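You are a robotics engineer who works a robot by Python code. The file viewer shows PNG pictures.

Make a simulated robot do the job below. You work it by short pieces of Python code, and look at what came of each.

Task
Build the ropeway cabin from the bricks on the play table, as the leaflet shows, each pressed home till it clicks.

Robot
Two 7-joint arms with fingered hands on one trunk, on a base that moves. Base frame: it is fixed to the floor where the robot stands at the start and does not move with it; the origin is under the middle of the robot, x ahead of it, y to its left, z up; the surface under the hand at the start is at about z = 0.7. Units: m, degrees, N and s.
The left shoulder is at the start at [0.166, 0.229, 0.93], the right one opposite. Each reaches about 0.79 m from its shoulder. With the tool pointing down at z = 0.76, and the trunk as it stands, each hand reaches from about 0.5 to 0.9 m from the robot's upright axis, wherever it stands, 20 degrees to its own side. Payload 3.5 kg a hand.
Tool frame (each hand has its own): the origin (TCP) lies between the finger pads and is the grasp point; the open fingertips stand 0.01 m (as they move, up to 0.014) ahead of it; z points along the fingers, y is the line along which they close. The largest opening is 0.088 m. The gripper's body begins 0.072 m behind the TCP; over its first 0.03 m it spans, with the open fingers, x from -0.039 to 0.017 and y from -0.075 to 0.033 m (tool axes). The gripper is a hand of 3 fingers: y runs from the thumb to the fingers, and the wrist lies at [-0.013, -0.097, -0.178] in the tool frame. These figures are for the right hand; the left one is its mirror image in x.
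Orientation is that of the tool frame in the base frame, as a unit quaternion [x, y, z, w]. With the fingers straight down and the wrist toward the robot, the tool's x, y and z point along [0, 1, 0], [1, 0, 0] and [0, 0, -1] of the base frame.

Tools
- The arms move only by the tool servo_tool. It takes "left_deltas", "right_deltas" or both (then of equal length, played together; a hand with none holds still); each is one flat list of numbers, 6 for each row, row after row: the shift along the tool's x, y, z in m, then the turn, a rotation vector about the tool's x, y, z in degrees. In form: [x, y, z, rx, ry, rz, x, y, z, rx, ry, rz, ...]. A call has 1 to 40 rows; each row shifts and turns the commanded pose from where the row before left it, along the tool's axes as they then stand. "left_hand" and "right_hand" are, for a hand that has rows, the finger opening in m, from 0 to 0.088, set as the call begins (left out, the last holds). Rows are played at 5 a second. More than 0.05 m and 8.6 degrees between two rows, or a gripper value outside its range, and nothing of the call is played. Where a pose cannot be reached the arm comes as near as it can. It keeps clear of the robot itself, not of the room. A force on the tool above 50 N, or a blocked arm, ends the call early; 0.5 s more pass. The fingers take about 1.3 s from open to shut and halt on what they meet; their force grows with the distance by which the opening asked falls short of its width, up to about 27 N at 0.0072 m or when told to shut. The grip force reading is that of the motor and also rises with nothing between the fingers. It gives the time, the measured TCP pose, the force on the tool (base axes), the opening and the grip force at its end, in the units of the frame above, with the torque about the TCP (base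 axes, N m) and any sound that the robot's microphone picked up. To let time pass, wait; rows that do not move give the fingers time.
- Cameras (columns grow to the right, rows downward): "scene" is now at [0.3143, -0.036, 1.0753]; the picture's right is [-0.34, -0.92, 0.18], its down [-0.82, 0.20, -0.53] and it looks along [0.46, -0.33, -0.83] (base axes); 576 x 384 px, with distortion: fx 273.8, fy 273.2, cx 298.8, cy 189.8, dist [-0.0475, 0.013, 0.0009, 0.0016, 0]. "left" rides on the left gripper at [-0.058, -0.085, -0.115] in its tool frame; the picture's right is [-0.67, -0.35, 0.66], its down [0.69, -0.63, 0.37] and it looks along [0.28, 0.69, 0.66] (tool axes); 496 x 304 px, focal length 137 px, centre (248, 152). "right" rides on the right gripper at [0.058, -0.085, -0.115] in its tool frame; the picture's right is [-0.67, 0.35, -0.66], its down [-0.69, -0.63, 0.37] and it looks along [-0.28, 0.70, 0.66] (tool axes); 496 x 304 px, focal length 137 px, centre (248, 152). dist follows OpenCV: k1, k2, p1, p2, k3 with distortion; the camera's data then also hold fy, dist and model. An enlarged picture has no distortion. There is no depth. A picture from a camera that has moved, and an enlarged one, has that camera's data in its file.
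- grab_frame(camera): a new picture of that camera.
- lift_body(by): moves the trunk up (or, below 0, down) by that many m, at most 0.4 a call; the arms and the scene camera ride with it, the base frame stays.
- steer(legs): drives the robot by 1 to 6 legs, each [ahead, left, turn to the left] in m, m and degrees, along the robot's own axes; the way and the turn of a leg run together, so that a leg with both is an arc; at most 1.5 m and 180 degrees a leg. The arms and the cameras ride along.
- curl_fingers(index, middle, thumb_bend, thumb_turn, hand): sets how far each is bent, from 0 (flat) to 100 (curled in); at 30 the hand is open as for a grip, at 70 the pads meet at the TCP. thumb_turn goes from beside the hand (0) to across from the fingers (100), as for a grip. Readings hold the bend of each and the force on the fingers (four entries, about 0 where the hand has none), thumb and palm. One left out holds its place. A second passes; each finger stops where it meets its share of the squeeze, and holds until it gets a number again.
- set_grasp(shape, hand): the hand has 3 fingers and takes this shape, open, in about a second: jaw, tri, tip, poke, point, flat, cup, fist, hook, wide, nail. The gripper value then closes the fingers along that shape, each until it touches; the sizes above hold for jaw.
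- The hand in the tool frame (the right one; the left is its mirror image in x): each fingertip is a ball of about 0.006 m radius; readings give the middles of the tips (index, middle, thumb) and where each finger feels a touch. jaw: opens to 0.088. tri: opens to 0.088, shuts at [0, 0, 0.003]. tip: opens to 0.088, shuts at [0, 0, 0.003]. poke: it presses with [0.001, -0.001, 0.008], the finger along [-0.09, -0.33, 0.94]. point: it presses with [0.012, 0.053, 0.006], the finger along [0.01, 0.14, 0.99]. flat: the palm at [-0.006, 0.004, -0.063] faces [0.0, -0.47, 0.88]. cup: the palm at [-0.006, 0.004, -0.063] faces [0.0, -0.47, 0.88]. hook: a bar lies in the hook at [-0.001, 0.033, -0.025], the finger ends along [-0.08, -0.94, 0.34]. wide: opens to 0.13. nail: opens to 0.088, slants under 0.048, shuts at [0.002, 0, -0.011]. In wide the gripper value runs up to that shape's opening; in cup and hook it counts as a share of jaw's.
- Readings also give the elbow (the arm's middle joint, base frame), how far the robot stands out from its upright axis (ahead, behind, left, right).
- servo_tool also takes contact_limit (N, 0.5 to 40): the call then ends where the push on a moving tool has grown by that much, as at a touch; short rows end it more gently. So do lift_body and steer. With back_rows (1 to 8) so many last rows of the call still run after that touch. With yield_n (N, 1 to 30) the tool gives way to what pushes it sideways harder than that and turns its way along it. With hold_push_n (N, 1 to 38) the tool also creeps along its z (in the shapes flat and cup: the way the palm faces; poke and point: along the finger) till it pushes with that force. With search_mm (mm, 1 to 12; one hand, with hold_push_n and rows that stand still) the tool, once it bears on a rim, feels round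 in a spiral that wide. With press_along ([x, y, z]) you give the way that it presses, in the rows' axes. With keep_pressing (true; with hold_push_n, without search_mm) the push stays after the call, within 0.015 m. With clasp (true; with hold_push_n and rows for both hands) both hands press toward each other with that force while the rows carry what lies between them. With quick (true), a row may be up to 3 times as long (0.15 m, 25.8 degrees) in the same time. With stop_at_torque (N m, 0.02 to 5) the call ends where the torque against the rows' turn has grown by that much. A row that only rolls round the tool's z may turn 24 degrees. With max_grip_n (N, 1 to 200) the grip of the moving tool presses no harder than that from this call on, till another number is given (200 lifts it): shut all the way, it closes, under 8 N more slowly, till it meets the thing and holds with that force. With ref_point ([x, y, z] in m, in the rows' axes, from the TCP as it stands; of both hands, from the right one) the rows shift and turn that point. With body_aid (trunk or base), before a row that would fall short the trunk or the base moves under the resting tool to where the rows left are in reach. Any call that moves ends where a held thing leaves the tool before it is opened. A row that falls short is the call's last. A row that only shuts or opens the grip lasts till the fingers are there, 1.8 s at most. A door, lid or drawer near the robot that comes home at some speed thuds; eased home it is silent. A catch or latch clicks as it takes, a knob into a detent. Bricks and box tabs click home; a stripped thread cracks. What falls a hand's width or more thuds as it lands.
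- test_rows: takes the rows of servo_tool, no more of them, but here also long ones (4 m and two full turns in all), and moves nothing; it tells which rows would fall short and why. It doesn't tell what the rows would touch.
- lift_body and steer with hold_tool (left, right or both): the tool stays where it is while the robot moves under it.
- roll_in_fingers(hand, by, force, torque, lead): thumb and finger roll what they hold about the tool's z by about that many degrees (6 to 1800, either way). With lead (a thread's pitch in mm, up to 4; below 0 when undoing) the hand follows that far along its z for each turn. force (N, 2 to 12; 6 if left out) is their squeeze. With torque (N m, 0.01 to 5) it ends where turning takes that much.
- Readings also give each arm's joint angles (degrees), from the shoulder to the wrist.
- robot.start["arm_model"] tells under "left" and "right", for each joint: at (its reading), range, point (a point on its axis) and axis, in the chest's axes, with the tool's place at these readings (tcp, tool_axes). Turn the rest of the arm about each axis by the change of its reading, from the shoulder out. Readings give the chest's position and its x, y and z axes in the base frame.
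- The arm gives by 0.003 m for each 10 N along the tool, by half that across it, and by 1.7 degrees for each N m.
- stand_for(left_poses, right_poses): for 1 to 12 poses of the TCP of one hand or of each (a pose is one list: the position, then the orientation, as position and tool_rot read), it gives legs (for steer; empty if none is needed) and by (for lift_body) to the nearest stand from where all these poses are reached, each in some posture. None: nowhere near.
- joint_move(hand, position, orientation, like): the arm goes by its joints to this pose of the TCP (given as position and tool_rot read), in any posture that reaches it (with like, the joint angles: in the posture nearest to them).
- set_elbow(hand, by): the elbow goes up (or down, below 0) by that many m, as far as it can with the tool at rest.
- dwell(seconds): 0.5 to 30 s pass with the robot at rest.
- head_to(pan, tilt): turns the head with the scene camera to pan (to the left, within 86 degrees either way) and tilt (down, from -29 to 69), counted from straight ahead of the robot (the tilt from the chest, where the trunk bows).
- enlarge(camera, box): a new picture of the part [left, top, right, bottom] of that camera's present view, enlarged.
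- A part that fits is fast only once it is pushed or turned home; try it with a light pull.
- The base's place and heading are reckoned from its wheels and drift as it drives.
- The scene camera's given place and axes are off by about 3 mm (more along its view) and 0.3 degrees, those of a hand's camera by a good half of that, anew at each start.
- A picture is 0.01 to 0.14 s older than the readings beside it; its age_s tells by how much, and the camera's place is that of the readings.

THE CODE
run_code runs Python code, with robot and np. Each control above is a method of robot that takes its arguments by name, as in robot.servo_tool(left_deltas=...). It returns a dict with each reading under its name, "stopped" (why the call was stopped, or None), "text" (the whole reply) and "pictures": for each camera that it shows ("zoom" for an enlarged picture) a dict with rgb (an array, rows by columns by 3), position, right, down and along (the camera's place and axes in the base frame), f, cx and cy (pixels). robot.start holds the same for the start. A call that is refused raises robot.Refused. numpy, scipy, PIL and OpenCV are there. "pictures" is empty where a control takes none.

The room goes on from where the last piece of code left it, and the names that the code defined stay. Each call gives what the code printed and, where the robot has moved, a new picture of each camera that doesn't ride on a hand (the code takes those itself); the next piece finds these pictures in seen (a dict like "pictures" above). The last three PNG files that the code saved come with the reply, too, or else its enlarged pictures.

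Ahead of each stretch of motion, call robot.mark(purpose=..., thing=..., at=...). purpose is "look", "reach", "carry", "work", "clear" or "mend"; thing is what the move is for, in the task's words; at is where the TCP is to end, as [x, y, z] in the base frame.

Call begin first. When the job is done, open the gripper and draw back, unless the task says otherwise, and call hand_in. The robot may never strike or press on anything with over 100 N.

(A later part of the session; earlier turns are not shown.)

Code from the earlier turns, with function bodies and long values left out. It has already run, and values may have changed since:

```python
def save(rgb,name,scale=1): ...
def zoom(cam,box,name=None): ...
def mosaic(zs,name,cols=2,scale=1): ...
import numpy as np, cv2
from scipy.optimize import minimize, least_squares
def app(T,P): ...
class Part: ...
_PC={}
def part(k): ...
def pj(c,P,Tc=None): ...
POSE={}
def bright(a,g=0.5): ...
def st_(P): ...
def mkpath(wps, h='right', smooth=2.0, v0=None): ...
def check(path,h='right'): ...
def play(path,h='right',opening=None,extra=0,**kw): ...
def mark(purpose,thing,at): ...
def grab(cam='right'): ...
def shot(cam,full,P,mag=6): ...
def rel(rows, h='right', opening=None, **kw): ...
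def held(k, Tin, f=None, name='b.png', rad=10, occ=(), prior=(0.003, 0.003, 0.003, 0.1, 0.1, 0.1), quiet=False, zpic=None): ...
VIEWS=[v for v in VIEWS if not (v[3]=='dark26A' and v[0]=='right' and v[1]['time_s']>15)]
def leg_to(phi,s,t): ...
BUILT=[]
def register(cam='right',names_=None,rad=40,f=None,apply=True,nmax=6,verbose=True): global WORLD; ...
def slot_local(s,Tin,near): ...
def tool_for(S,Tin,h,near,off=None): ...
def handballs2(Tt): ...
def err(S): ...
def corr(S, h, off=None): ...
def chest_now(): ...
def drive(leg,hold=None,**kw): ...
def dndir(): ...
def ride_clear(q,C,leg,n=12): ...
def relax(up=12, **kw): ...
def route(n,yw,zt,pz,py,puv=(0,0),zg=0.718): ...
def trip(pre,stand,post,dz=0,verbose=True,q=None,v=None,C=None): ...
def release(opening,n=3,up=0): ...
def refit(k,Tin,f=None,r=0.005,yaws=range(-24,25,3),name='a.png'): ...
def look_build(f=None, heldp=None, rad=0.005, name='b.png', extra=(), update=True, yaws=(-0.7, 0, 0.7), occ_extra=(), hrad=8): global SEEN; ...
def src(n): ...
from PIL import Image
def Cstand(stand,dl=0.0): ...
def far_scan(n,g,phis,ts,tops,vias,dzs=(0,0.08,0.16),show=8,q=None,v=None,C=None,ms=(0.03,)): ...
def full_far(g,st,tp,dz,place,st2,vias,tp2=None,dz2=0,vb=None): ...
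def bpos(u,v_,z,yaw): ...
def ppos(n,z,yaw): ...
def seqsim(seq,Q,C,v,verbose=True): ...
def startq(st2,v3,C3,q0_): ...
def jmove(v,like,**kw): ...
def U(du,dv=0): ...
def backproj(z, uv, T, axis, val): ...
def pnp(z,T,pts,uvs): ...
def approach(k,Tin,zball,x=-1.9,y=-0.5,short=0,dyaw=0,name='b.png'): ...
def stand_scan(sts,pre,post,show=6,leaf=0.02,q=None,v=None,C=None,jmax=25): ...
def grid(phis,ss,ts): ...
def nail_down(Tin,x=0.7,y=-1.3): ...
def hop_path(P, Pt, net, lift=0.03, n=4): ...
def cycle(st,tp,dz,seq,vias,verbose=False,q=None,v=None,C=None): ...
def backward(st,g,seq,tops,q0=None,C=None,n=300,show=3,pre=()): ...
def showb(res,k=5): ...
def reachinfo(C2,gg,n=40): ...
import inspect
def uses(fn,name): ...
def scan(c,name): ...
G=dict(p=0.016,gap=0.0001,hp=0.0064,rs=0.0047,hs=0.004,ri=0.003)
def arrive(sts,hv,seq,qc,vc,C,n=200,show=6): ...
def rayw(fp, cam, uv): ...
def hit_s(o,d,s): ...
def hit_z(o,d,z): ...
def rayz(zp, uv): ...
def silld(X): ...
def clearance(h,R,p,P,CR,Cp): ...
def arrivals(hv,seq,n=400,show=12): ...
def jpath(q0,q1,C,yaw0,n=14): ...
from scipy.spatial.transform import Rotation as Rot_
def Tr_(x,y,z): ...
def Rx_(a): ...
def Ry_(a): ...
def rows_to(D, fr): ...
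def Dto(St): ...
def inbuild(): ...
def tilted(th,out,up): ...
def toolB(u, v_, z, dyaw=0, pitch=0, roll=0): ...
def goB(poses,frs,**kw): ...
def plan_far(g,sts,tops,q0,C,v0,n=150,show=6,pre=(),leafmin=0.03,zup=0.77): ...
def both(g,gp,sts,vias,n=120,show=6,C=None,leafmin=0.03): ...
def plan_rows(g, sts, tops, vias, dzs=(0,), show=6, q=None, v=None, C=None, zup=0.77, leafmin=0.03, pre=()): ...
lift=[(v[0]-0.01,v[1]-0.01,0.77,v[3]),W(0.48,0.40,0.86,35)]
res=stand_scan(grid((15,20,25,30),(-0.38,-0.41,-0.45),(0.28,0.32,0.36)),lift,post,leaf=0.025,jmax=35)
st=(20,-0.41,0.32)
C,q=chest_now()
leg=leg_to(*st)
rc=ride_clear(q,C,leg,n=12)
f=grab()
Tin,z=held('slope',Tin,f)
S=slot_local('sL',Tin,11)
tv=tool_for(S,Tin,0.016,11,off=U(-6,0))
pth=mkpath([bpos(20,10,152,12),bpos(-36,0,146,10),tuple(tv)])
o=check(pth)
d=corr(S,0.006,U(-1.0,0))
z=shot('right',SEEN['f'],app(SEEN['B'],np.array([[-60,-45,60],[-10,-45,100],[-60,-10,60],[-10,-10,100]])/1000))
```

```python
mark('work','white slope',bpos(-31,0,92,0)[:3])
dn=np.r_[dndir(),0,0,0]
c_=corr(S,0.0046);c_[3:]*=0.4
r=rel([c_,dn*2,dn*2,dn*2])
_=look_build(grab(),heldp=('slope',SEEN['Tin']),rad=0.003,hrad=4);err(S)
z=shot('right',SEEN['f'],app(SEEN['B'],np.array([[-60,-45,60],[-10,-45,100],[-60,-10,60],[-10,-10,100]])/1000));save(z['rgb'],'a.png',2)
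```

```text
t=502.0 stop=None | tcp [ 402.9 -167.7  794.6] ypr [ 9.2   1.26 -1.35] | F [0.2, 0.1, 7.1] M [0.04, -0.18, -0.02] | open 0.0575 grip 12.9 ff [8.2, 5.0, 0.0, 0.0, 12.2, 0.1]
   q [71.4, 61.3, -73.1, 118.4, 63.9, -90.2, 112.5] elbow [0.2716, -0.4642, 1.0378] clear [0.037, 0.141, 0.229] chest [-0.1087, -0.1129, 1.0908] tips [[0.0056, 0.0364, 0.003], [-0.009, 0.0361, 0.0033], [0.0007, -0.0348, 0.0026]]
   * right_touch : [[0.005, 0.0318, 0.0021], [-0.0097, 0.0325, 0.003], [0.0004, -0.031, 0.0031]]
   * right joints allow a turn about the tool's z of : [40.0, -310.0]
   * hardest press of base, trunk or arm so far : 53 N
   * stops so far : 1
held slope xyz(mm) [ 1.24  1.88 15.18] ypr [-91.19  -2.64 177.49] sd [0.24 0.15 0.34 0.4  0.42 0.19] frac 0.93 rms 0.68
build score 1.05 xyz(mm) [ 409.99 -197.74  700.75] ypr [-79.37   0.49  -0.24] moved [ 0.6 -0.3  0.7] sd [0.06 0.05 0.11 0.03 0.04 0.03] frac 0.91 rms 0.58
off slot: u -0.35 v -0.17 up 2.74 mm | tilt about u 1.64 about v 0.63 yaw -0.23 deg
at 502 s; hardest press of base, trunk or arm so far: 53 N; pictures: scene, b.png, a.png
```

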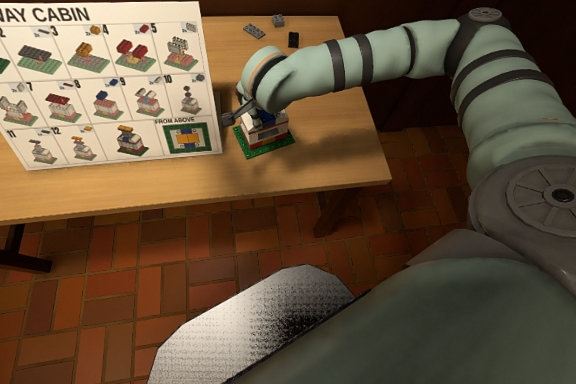

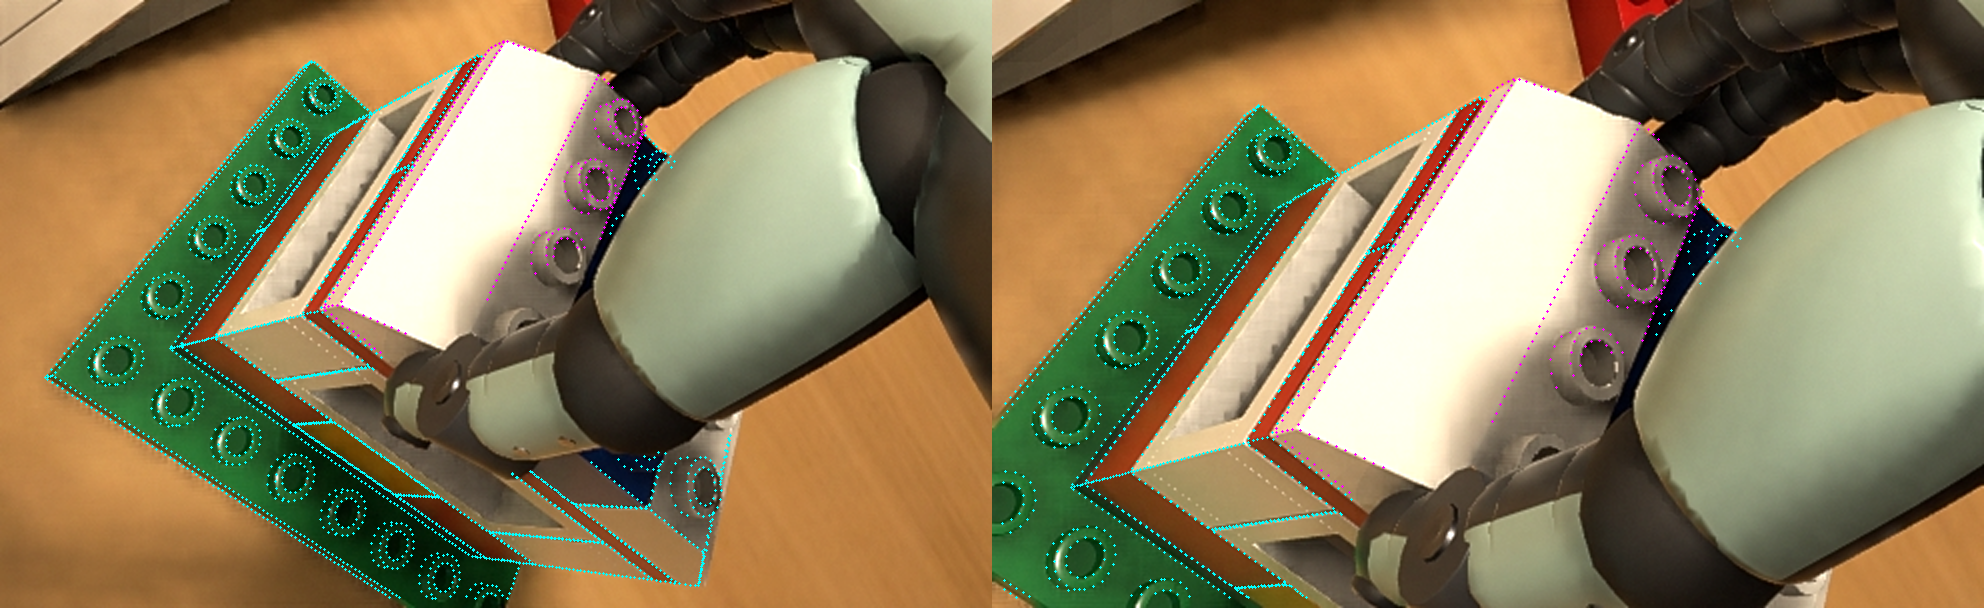

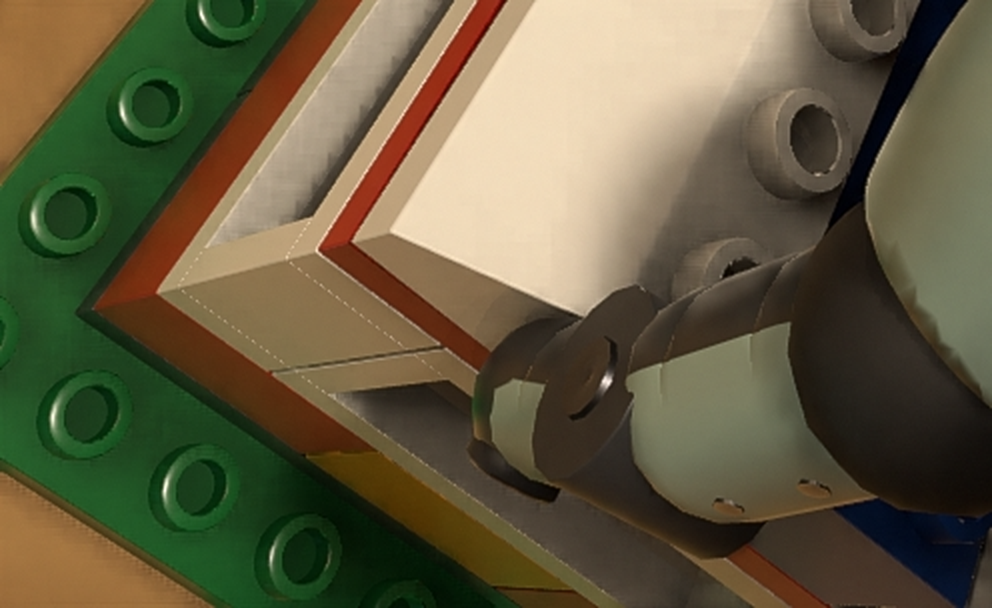

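```python
dn=np.r_[dndir(),0,0,0];c_=corr(S,0.00274);print(c_.round(2))
rot=np.r_[0,0,0,c_[3]*0.25,0,0]
r=rel([dn*2.2+rot,dn*2.2+rot,dn*2.2],opening=0.0,max_grip_n=26)
_=look_build(grab(),heldp=('slope',SEEN['Tin']),rad=0.003,hrad=4);err(S)
```

```text
[-0.17  0.62 -0.05  1.62 -0.68 -0.27]
t=502.8 stop=None | tcp [ 402.1 -167.5  792.1] ypr [ 9.3   1.85 -1.54] | F [-0.8, -0.1, 21.8] M [0.1, -0.29, 0.03] | open 0.0510 grip 26.4 ff [16.7, 9.1, 0.1, 0.1, 26.7, 0.0]
   q [71.4, 61.0, -73.1, 117.5, 64.3, -89.8, 111.6] elbow [0.274, -0.4628, 1.0351] clear [0.036, 0.138, 0.229] chest [-0.1093, -0.1137, 1.0919] tips [[0.0043, 0.0347, 0.0024], [-0.0085, 0.0363, 0.002], [0.0002, -0.0343, 0.0026]]
   * right_touch : [[0.0038, 0.0327, 0.0029], [-0.0092, 0.0329, 0.0029], [0.0, -0.0314, 0.0024]]
   * right joints allow a turn about the tool's z of : [40.0, -300.0]
   * hardest press of base, trunk or arm so far : 53 N
   * stops so far : 1
held slope xyz(mm) [ 0.96  2.12 13.78] ypr [-91.02  -3.19 177.15] sd [0.24 0.15 0.34 0.41 0.42 0.19] frac 0.93 rms 0.65
build score 1.06 xyz(mm) [ 410.02 -198.13  700.29] ypr [-79.36   0.46  -0.27] moved [ 0.  -0.4  0.3] sd [0.06 0.05 0.11 0.03 0.04 0.03] frac 0.92 rms 0.58
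off slot: u -0.39 v -0.14 up 2.69 mm | tilt about u 1.70 about v 0.84 yaw -0.24 deg
at 503 s; hardest press of base, trunk or arm so far: 53 N; pictures: scene, b.png
```

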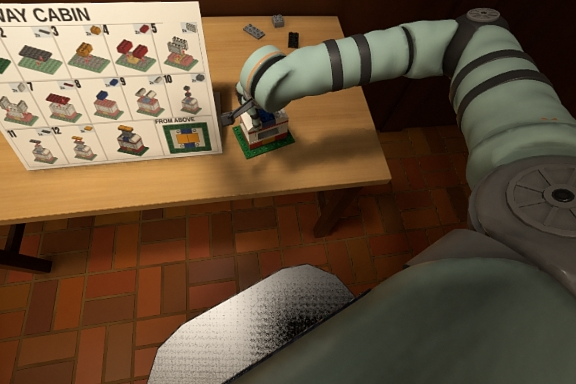

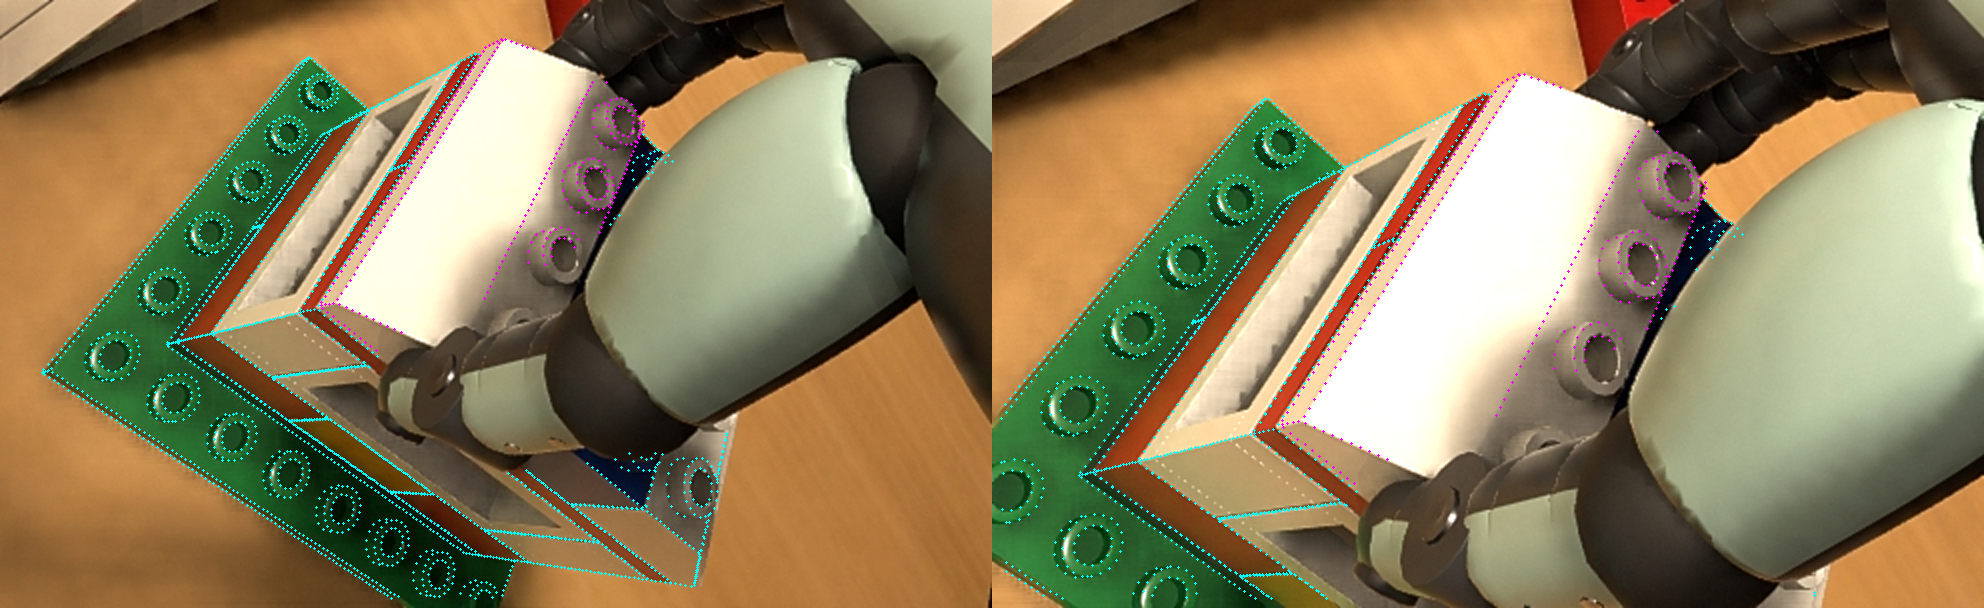

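```python
fs=grab('scene');zs_=shot('scene',fs,app(SEEN['B'],np.array([[-55,-40,50],[10,-40,50],[-55,-40,105],[10,-40,105]])/1000));save(bright(zs_['rgb'],0.8),'a.png',2)
z=shot('right',SEEN['f'],app(SEEN['B'],np.array([[-55,-38,70],[-30,-38,90],[-55,-20,70],[-30,-20,90]])/1000));save(z['rgb'],'b.png',2)
z3=shot('right',SEEN['f'],app(SEEN['B'],np.array([[-55,38,70],[-30,38,90],[-55,10,70],[-30,10,90]])/1000));save(z3['rgb'],'c.png',2)
```

```text
at 503 s; hardest press of base, trunk or arm so far: 53 N; pictures: a.png, b.png, c.png
```

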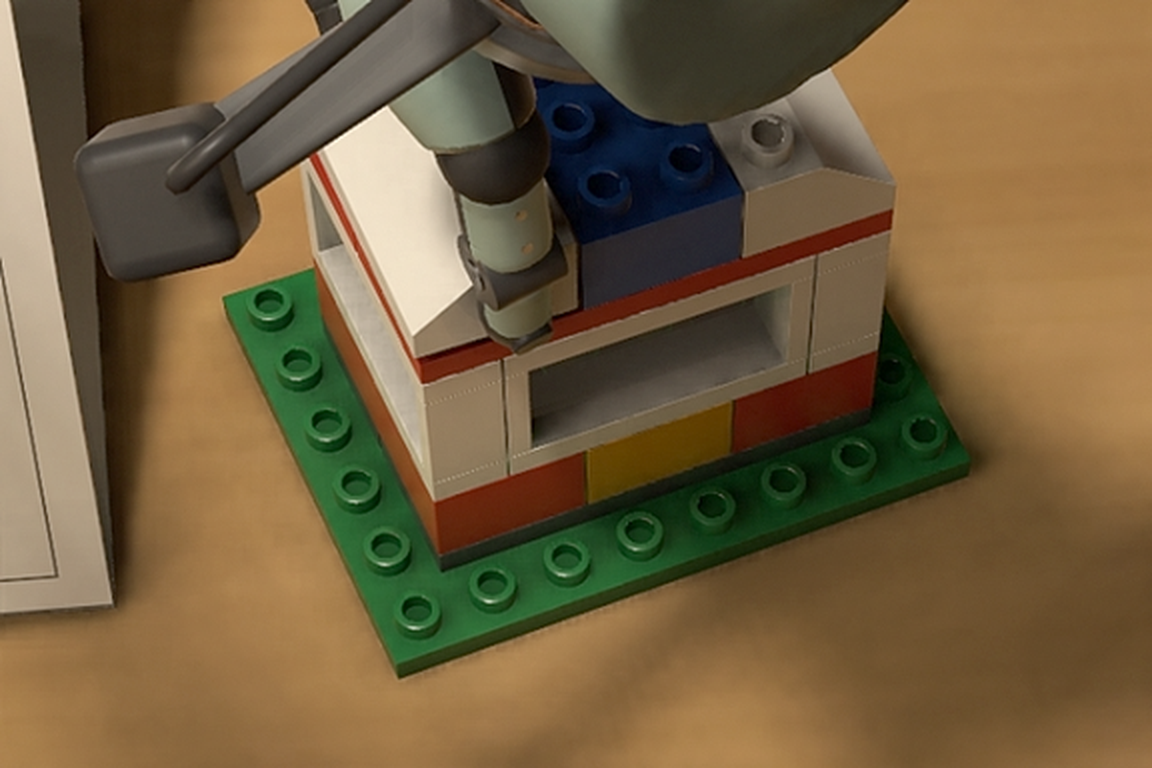

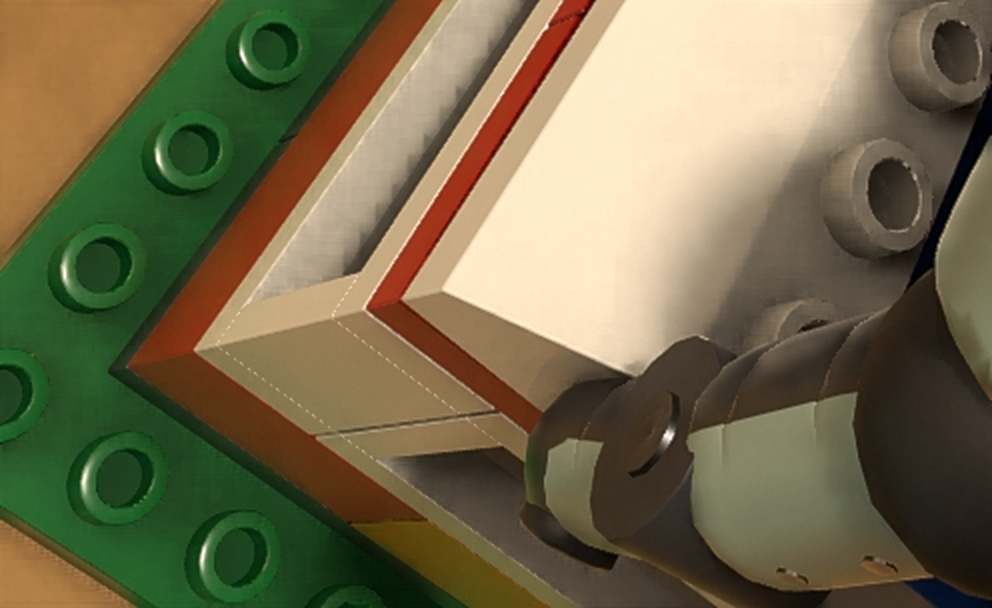

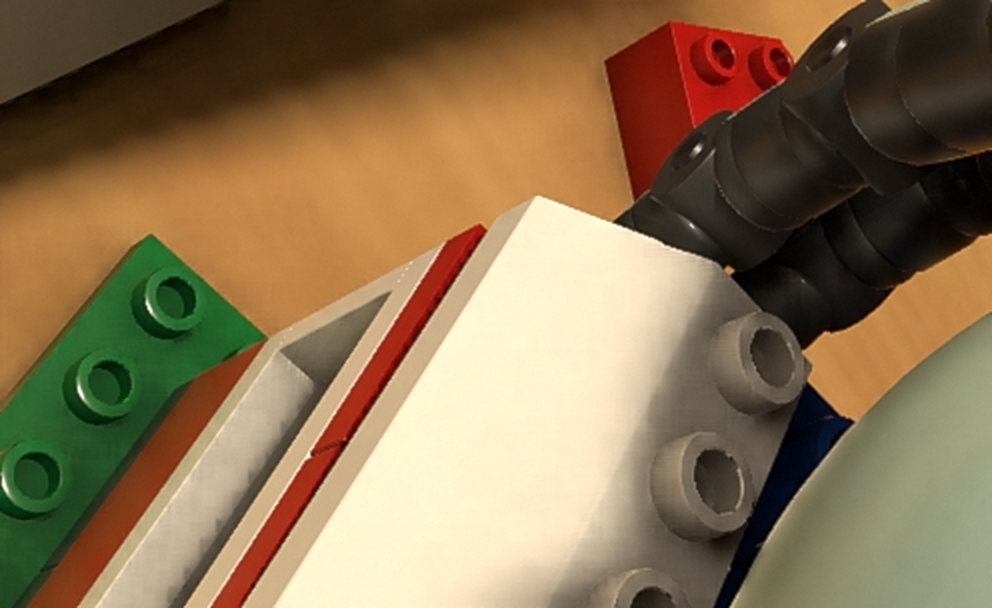

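```python
def crop(z,c,r=30,k=12):
    a=z['rgb'];x0,y0=int(c[0]/2-r),int(c[1]/2-r);im=Image.fromarray(a[y0:y0+2*r,x0:x0+2*r].astype(np.uint8)).resize((2*r*k,2*r*k),Image.BICUBIC);return {'rgb':np.array(im)},(x0,y0,k)
c1,o1_=crop(zs_,(420,360),r=22,k=14);c2,o2_=crop(z,(402,300),r=22,k=14);mosaic([c1,c2],'a.png');print(o1_,o2_)
pp=part('slope');q_=pp.P[pp.L==0];print(np.unique(q_[np.abs(q_[:,1]+0.0159)<1e-5][:,2].round(5)))
```

```text
(188, 158, 14) (179, 128, 14)
[0.00069 0.00206 0.00344 0.00481 0.0055 ]
at 503 s; hardest press of base, trunk or arm so far: 53 N; pictures: a.png
```

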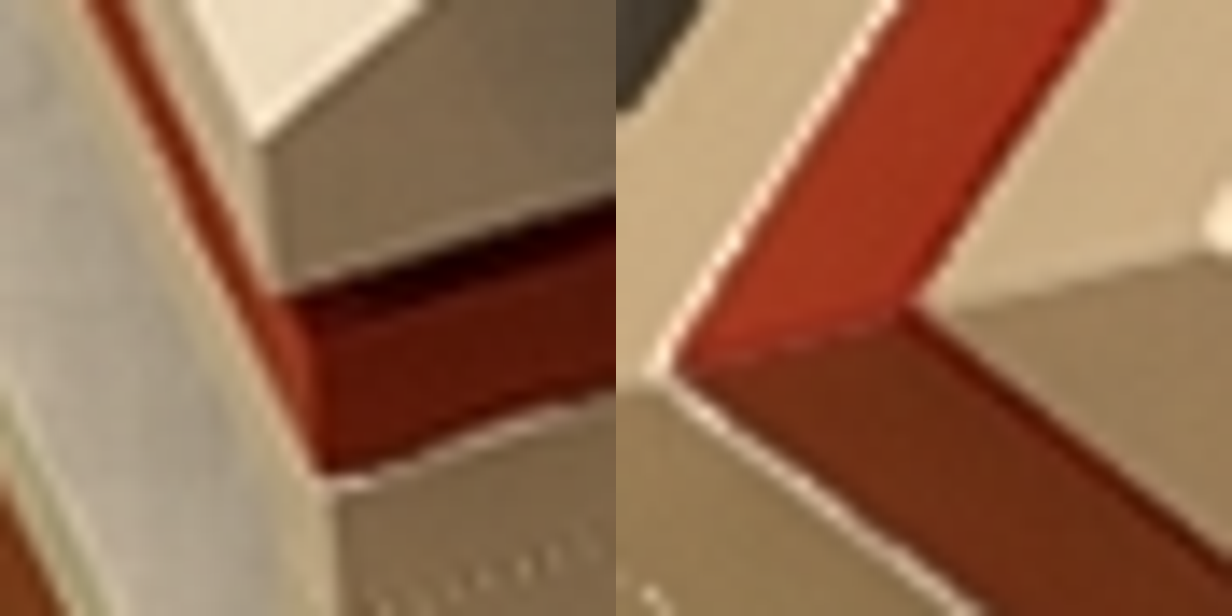

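```python
P0=app(SEEN['B'],np.array([-0.0479,-0.0319,0.0768]));RB=SEEN['B'][:3,:3]
dsc=np.array([272-312,298-335])/14;dh=np.array([297-277,305-310])/14
def resf(x):
    P=np.array([P0,P0+RB@x/1000]);a=pj(zs_,P);b_=pj(z,P);return np.r_[a[1]-a[0]-dsc,b_[1]-b_[0]-dh]
o=least_squares(resf,np.zeros(3));print(o.x.round(2),o.fun.round(2))
# lip height from both views
def resl(h):
    Pc=P0+RB@o.x/1000;P=np.array([Pc,Pc+RB@[0,0,h[0]/1000]]);a=pj(zs_,P);b_=pj(z,P);return np.r_[a[1]-a[0]-np.array([258-272,143-298])/14,b_[1]-b_[0]-np.array([(443-403)/2,(289-298)/2])]
print(least_squares(resl,[5.]).x,resl([6.4]).round(2))
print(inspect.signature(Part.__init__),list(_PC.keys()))
```

```text
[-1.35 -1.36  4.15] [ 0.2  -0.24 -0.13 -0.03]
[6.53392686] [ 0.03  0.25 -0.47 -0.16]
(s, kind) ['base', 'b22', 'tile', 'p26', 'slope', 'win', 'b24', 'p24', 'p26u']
at 503 s; hardest press of base, trunk or arm so far: 53 N; pictures: none, as the robot has not moved
```

```python
G['lip']=0.0065;old=_PC.pop('slope');pp=part('slope');print(len(pp.P),len(old.P))
_=look_build(SEEN['f'],heldp=('slope',SEEN['Tin']),rad=0.003,hrad=4,name=None);err(S)
mark('mend','white slope',bpos(-31,0,94,0)[:3])
r=rel([-dn*4.5,-dn*3.5],opening=0.0,max_grip_n=14)
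_=look_build(grab(),heldp=('slope',SEEN['Tin']),rad=0.003,hrad=4);err(S)
```

```text
617 617
held slope xyz(mm) [ 1.48  0.76 12.6 ] ypr [-90.49  -1.95 177.71] sd [0.17 0.11 0.26 0.34 0.3  0.14] frac 0.97 rms 0.46
build score 1.06 xyz(mm) [ 410.04 -198.14  700.29] ypr [-79.35   0.46  -0.26] moved [ 0.  -0.   0.3] sd [0.06 0.05 0.11 0.03 0.04 0.03] frac 0.92 rms 0.59
off slot: u -0.99 v -1.45 up 3.89 mm | tilt about u 0.46 about v 0.28 yaw -0.83 deg
t=503.7 stop=None | tcp [ 403.1 -166.1  794.3] ypr [ 9.14  2.41 -1.41] | F [-0.9, -0.4, 5.3] M [0.03, -0.16, 0.0] | open 0.0550 grip 14.4 ff [10.3, 5.3, 0.1, 0.0, 16.0, 0.0]
   q [71.9, 61.2, -73.0, 117.9, 65.5, -90.4, 111.8] elbow [0.2754, -0.4608, 1.0407] clear [0.035, 0.14, 0.229] chest [-0.1074, -0.1132, 1.0909] tips [[0.0056, 0.0362, 0.0031], [-0.0096, 0.0361, 0.0028], [0.0001, -0.035, 0.0028]]
   * right_touch : [[0.005, 0.0327, 0.0028], [-0.0089, 0.0329, 0.0031], [-0.0002, -0.0309, 0.0018]]
   * right joints allow a turn about the tool's z of : [40.0, -310.0]
   * hardest press of base, trunk or arm so far : 53 N
   * stops so far : 1
held slope xyz(mm) [ 1.64  0.45 13.6 ] ypr [-90.52  -1.47 177.74] sd [0.17 0.12 0.28 0.37 0.32 0.15] frac 0.95 rms 0.46
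build score 1.06 xyz(mm) [ 410.33 -197.43  701.47] ypr [-79.39   0.53  -0.32] moved [0.3 0.7 1.5] sd [0.06 0.05 0.11 0.04 0.04 0.03] frac 0.92 rms 0.6
off slot: u -1.16 v -1.60 up 4.59 mm | tilt about u -0.47 about v 0.15 yaw -0.94 deg
at 504 s; hardest press of base, trunk or arm so far: 53 N; pictures: scene, b.png
```

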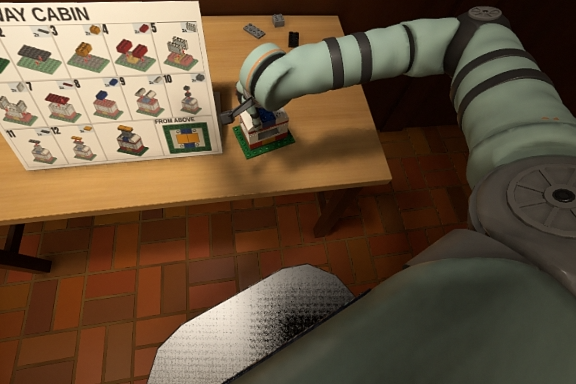

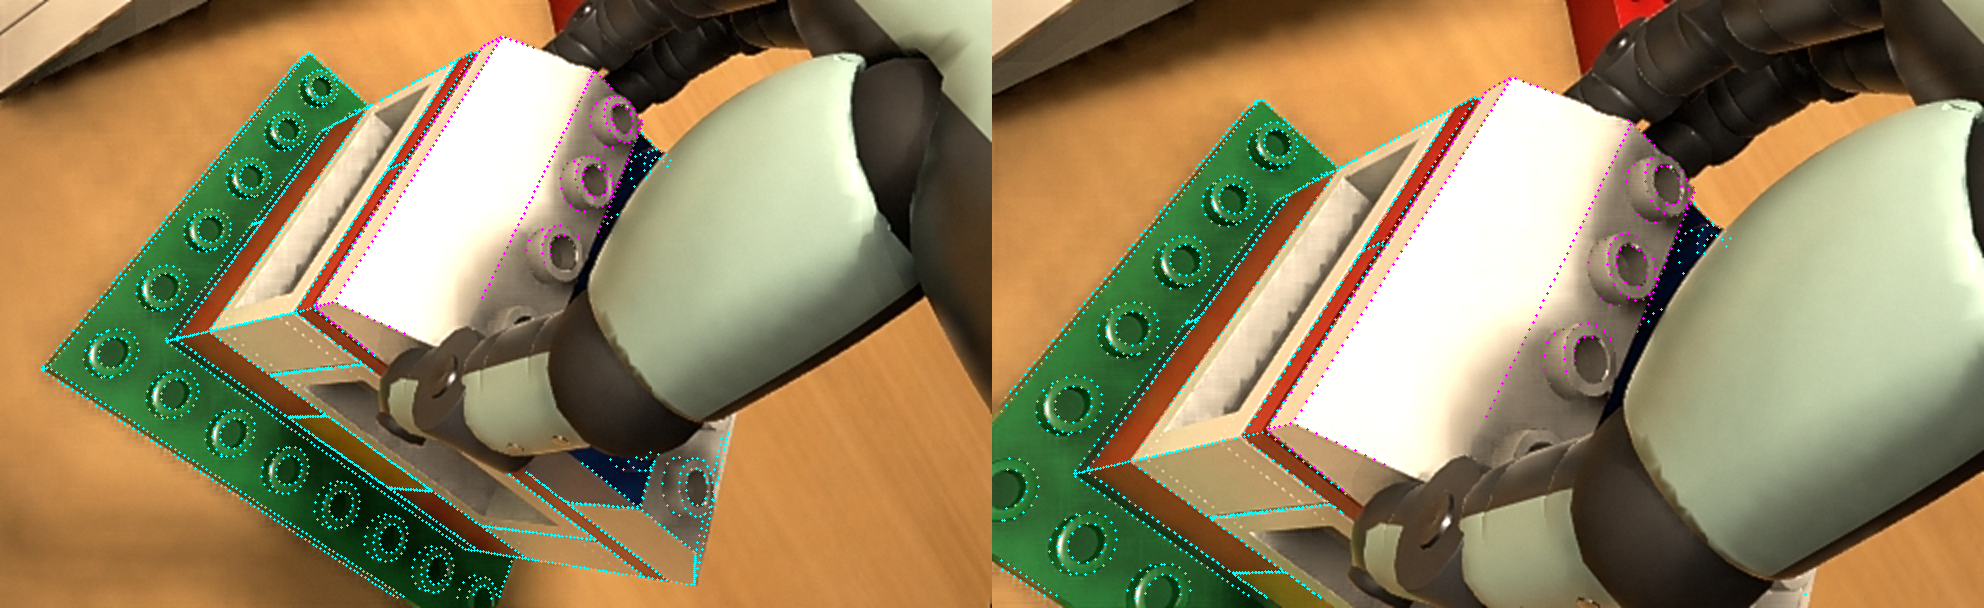

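```python
c_=corr(S,0.00459,U(-0.2,0));print(c_.round(2))
r=rel([-dn*2.8,c_])
_=look_build(grab(),heldp=('slope',SEEN['Tin']),rad=0.003,hrad=4);err(S)
```

```text
[-0.88  1.53 -0.02 -0.5  -0.17 -0.91]
t=504.5 stop=None | tcp [ 404.7 -167.5  794.6] ypr [10.04  2.13 -1.75] | F [0.8, 0.2, 0.0] M [-0.03, 0.0, 0.02] | open 0.0564 grip 13.5 ff [9.8, 4.6, 0.0, 0.0, 14.1, 0.0]
   q [71.8, 61.5, -72.9, 117.9, 65.0, -89.5, 110.3] elbow [0.274, -0.4637, 1.0381] clear [0.035, 0.141, 0.229] chest [-0.1057, -0.1134, 1.0907] tips [[0.0056, 0.0362, 0.0031], [-0.0096, 0.0361, 0.0028], [0.0001, -0.035, 0.0028]]
   * right_touch : [[0.0049, 0.0331, 0.003], [-0.0089, 0.0328, 0.0036], [0.0001, -0.0318, 0.0026]]
   * right joints allow a turn about the tool's z of : [40.0, -300.0]
   * hardest press of base, trunk or arm so far : 53 N
   * stops so far : 1
held slope xyz(mm) [ 1.95  0.42 14.22] ypr [-90.7   -0.56 177.7 ] sd [0.18 0.11 0.27 0.35 0.31 0.15] frac 0.94 rms 0.48
build score 1.05 xyz(mm) [ 409.11 -197.62  701.37] ypr [-79.24   0.38  -0.28] moved [-1.2 -0.2  1.4] sd [0.06 0.04 0.11 0.03 0.04 0.03] frac 0.92 rms 0.57
off slot: u -0.17 v 0.14 up 4.09 mm | tilt about u -1.20 about v 0.14 yaw 0.16 deg
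at 505 s; hardest press of base, trunk or arm so far: 53 N; pictures: scene, b.png
```

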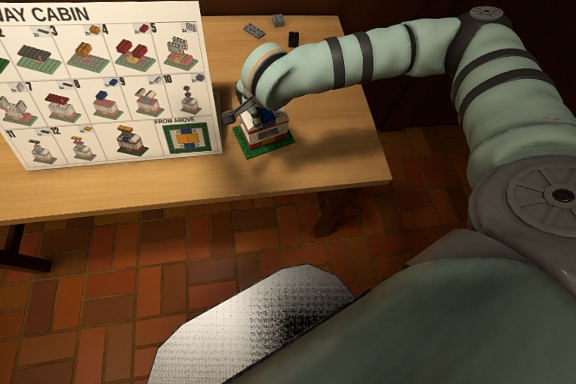

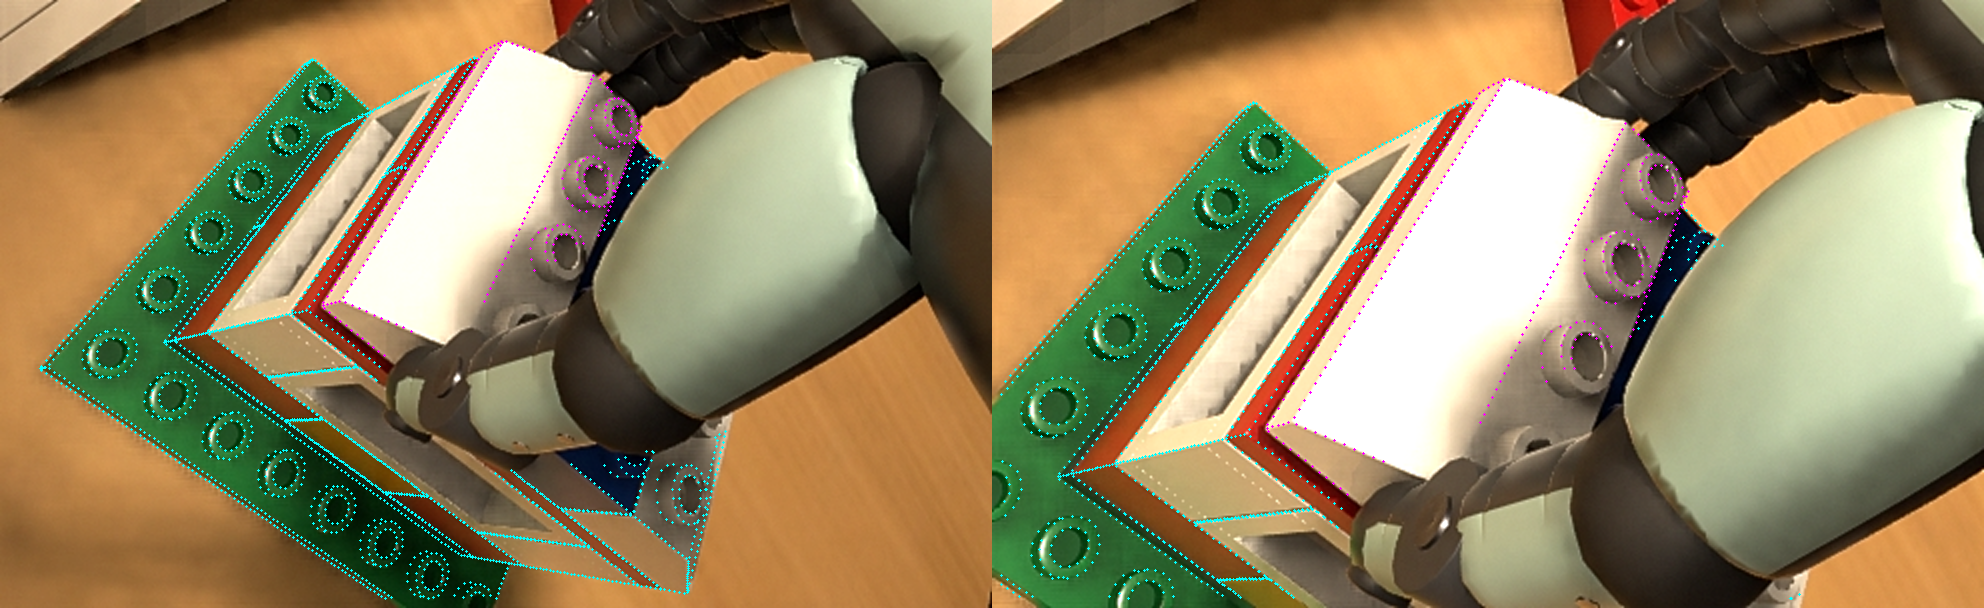

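```python
mark('work','white slope',bpos(-31,0,91,0)[:3])
dn=np.r_[dndir(),0,0,0];c_=corr(S,0.003,U(-0.1,0));c_[3:]*=0.8
r=rel([c_,dn*2,dn*2])
_=look_build(grab(),heldp=('slope',SEEN['Tin']),rad=0.003,hrad=4);err(S)
```

```text
t=505.4 stop=None | tcp [ 403.6 -167.9  792.8] ypr [10.18  0.91 -1.78] | F [0.1, 0.3, 7.5] M [0.0, -0.05, -0.01] | open 0.0566 grip 13.8 ff [9.5, 4.5, 0.0, 0.1, 14.9, 0.0]
   q [70.9, 61.5, -73.0, 118.4, 62.8, -89.4, 111.1] elbow [0.2702, -0.4676, 1.0347] clear [0.036, 0.139, 0.23] chest [-0.1088, -0.1135, 1.0909] tips [[0.005, 0.035, 0.0023], [-0.0096, 0.0361, 0.0028], [0.0001, -0.035, 0.0028]]
   * right_touch : [[0.0052, 0.0319, 0.0037], [-0.0094, 0.0325, 0.0033], [0.0006, -0.0305, 0.0015]]
   * right joints allow a turn about the tool's z of : [40.0, -300.0]
   * hardest press of base, trunk or arm so far : 53 N
   * stops so far : 1
held slope xyz(mm) [ 1.88  0.12 13.49] ypr [-90.77  -0.66 177.16] sd [0.19 0.11 0.27 0.35 0.31 0.15] frac 0.96 rms 0.43
build score 1.04 xyz(mm) [ 409.58 -198.22  700.85] ypr [-79.16   0.39  -0.28] moved [ 0.5 -0.6  0.9] sd [0.06 0.05 0.1  0.03 0.04 0.03] frac 0.92 rms 0.55
off slot: u -0.18 v 0.16 up 3.15 mm | tilt about u 0.13 about v 0.73 yaw 0.16 deg
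at 505 s; hardest press of base, trunk or arm so far: 53 N; pictures: scene, b.png
```

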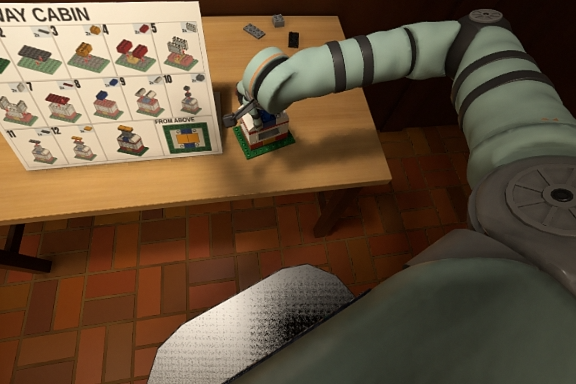

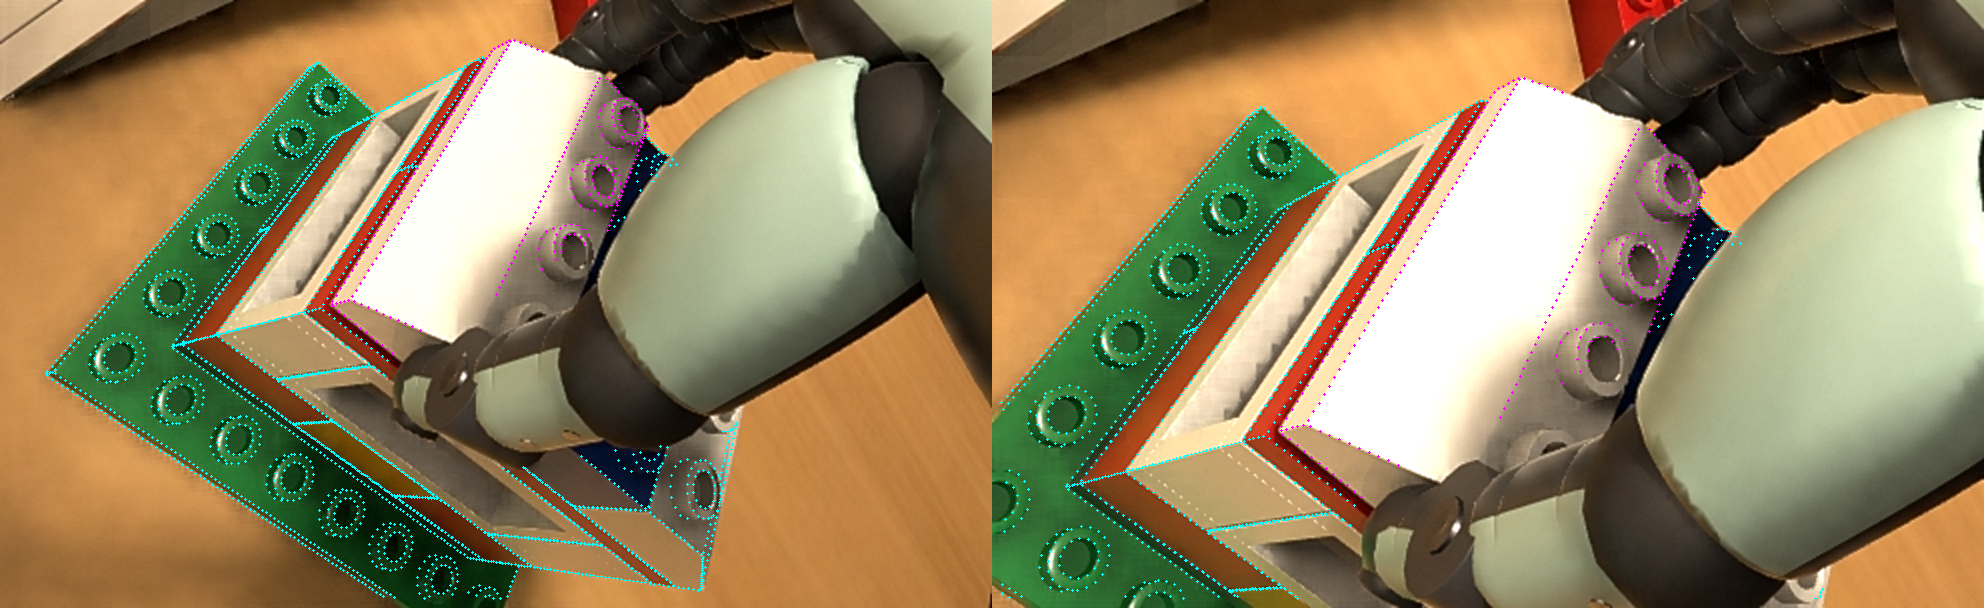

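```python
dn=np.r_[dndir(),0,0,0]
r=rel([dn*2.4]*5,opening=0.0,max_grip_n=26)
_=look_build(grab(),heldp=('slope',SEEN['Tin']),rad=0.003,hrad=5);err(S)
```

```text
t=506.7 stop=None | tcp [ 404.5 -165.6  788.5] ypr [10.09  0.64 -1.56] | F [-2.3, -3.6, 24.6] M [-0.01, 0.02, -0.07] | open 0.0518 grip 26.0 ff [15.8, 8.6, 0.1, 0.0, 27.2, 0.0]
   q [70.2, 60.7, -73.1, 117.3, 61.5, -88.8, 110.8] elbow [0.2726, -0.4659, 1.0299] clear [0.034, 0.135, 0.229] chest [-0.1103, -0.1136, 1.0903] tips [[0.005, 0.035, 0.0023], [-0.009, 0.0359, 0.0021], [-0.0012, -0.035, 0.0014]]
   * right_touch : [[0.004, 0.0318, 0.0026], [-0.009, 0.0328, 0.0029], [-0.0009, -0.0318, 0.0019]]
   * right joints allow a turn about the tool's z of : [40.0, -50.0]
   * heard : click
   * hardest press of base, trunk or arm so far : 53 N
   * stops so far : 1
held slope xyz(mm) [ 1.11 -0.31 11.61] ypr [-90.86  -0.56 177.66] sd [0.19 0.12 0.28 0.37 0.3  0.15] frac 0.96 rms 0.46
build score 1.07 xyz(mm) [ 409.11 -196.84  700.74] ypr [-79.14   0.27  -0.28] moved [-0.5  1.4  0.7] sd [0.06 0.05 0.09 0.04 0.04 0.03] frac 0.92 rms 0.57
off slot: u -0.18 v 0.07 up 0.12 mm | tilt about u 0.32 about v 0.29 yaw 0.16 deg
at 507 s; hardest press of base, trunk or arm so far: 53 N; pictures: scene, b.png
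```

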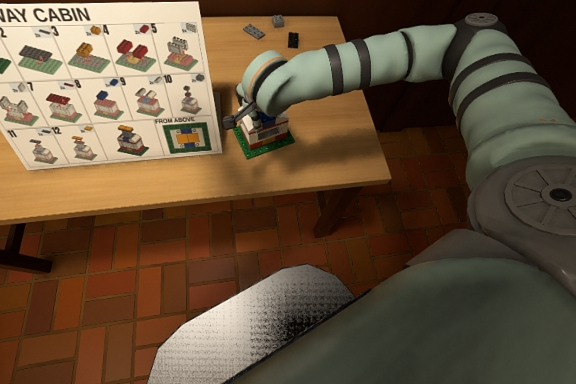

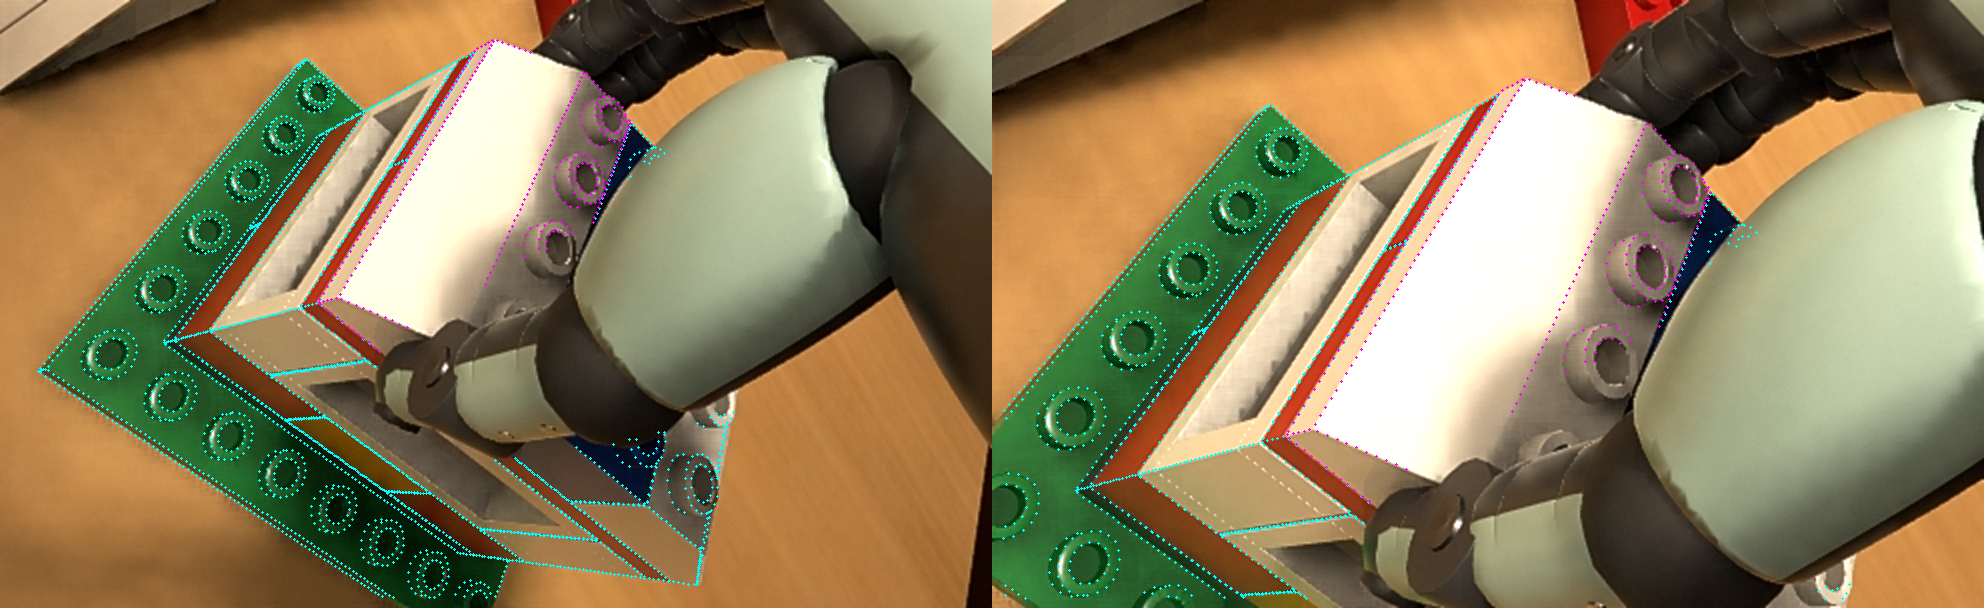

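```python
BUILT.append('sL')
print(st_(POSE['greyA'][:3,3]),st_(POSE['greyB'][:3,3]),st_(POSE['black'][:3,3]),st_(POSE['tileB'][:3,3]),st_(POSE['grey24'][:3,3]))
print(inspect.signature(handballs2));b_=handballs2(np.eye(4))
for x_ in b_: print([np.round(np.array(y_)*1000,1) for y_ in x_])
print([(round(v_[1]['time_s']),v_[3],v_[1]['right_opening'],v_[1]['right_shape']) for v_ in VIEWS if v_[0]=='right'][-40:])
zz=zoom('right',(225,105,345,185));save(bright(zz['rgb'],0.6),'a.png',2)
```

```text
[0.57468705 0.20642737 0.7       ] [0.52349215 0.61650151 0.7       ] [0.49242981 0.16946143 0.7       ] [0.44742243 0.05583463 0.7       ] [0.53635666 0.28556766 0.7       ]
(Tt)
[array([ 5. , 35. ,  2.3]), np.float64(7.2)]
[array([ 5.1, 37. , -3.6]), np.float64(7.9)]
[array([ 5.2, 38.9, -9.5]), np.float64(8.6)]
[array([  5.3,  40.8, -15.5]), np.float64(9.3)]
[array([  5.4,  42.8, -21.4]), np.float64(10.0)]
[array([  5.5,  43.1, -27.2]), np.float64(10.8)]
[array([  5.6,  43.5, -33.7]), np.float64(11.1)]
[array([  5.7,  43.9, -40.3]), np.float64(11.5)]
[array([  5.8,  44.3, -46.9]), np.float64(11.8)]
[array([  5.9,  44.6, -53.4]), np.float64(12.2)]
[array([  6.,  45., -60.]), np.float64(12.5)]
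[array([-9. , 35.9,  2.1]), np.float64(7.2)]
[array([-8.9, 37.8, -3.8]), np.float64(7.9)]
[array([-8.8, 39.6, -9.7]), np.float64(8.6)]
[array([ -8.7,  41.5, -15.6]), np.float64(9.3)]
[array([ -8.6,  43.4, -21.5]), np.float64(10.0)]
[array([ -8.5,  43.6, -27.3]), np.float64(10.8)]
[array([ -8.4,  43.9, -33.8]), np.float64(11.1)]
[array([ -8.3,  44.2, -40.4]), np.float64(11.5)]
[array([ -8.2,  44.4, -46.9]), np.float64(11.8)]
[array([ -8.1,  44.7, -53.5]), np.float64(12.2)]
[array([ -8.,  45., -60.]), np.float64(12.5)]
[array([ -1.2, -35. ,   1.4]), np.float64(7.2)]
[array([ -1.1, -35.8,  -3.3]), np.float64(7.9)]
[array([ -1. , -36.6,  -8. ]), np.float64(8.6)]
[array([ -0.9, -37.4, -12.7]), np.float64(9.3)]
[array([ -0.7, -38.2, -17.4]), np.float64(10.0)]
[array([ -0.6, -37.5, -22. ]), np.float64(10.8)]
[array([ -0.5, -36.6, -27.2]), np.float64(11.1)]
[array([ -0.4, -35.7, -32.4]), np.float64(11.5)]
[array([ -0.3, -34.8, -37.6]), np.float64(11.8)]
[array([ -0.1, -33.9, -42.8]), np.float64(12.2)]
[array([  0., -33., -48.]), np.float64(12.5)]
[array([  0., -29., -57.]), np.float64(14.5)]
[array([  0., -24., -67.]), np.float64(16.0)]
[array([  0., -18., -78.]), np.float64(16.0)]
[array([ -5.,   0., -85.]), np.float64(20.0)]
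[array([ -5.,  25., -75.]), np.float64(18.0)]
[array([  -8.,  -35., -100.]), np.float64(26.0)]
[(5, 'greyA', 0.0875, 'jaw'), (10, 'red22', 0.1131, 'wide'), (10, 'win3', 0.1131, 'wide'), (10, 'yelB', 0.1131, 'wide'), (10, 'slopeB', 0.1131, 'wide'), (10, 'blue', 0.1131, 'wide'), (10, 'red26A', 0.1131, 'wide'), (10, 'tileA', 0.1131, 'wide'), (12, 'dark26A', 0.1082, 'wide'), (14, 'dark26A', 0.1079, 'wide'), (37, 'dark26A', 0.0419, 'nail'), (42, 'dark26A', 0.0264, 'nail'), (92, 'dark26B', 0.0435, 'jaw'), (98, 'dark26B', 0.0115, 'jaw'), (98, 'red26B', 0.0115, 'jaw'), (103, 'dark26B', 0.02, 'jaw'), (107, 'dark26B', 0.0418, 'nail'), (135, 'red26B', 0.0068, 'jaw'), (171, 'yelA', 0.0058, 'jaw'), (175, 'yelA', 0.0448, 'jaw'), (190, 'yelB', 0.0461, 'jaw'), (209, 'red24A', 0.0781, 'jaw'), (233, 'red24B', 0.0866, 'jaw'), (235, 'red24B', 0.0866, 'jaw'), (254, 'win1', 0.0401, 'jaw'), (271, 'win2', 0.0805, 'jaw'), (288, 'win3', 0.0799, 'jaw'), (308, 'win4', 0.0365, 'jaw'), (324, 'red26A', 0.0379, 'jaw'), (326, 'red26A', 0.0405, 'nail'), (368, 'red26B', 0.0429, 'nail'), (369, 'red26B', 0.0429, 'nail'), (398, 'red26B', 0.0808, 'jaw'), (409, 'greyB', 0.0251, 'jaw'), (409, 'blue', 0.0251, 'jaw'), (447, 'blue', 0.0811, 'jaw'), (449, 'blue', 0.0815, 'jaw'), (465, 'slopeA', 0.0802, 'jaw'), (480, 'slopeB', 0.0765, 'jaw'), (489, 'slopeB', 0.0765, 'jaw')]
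at 507 s; hardest press of base, trunk or arm so far: 53 N; pictures: a.png
```

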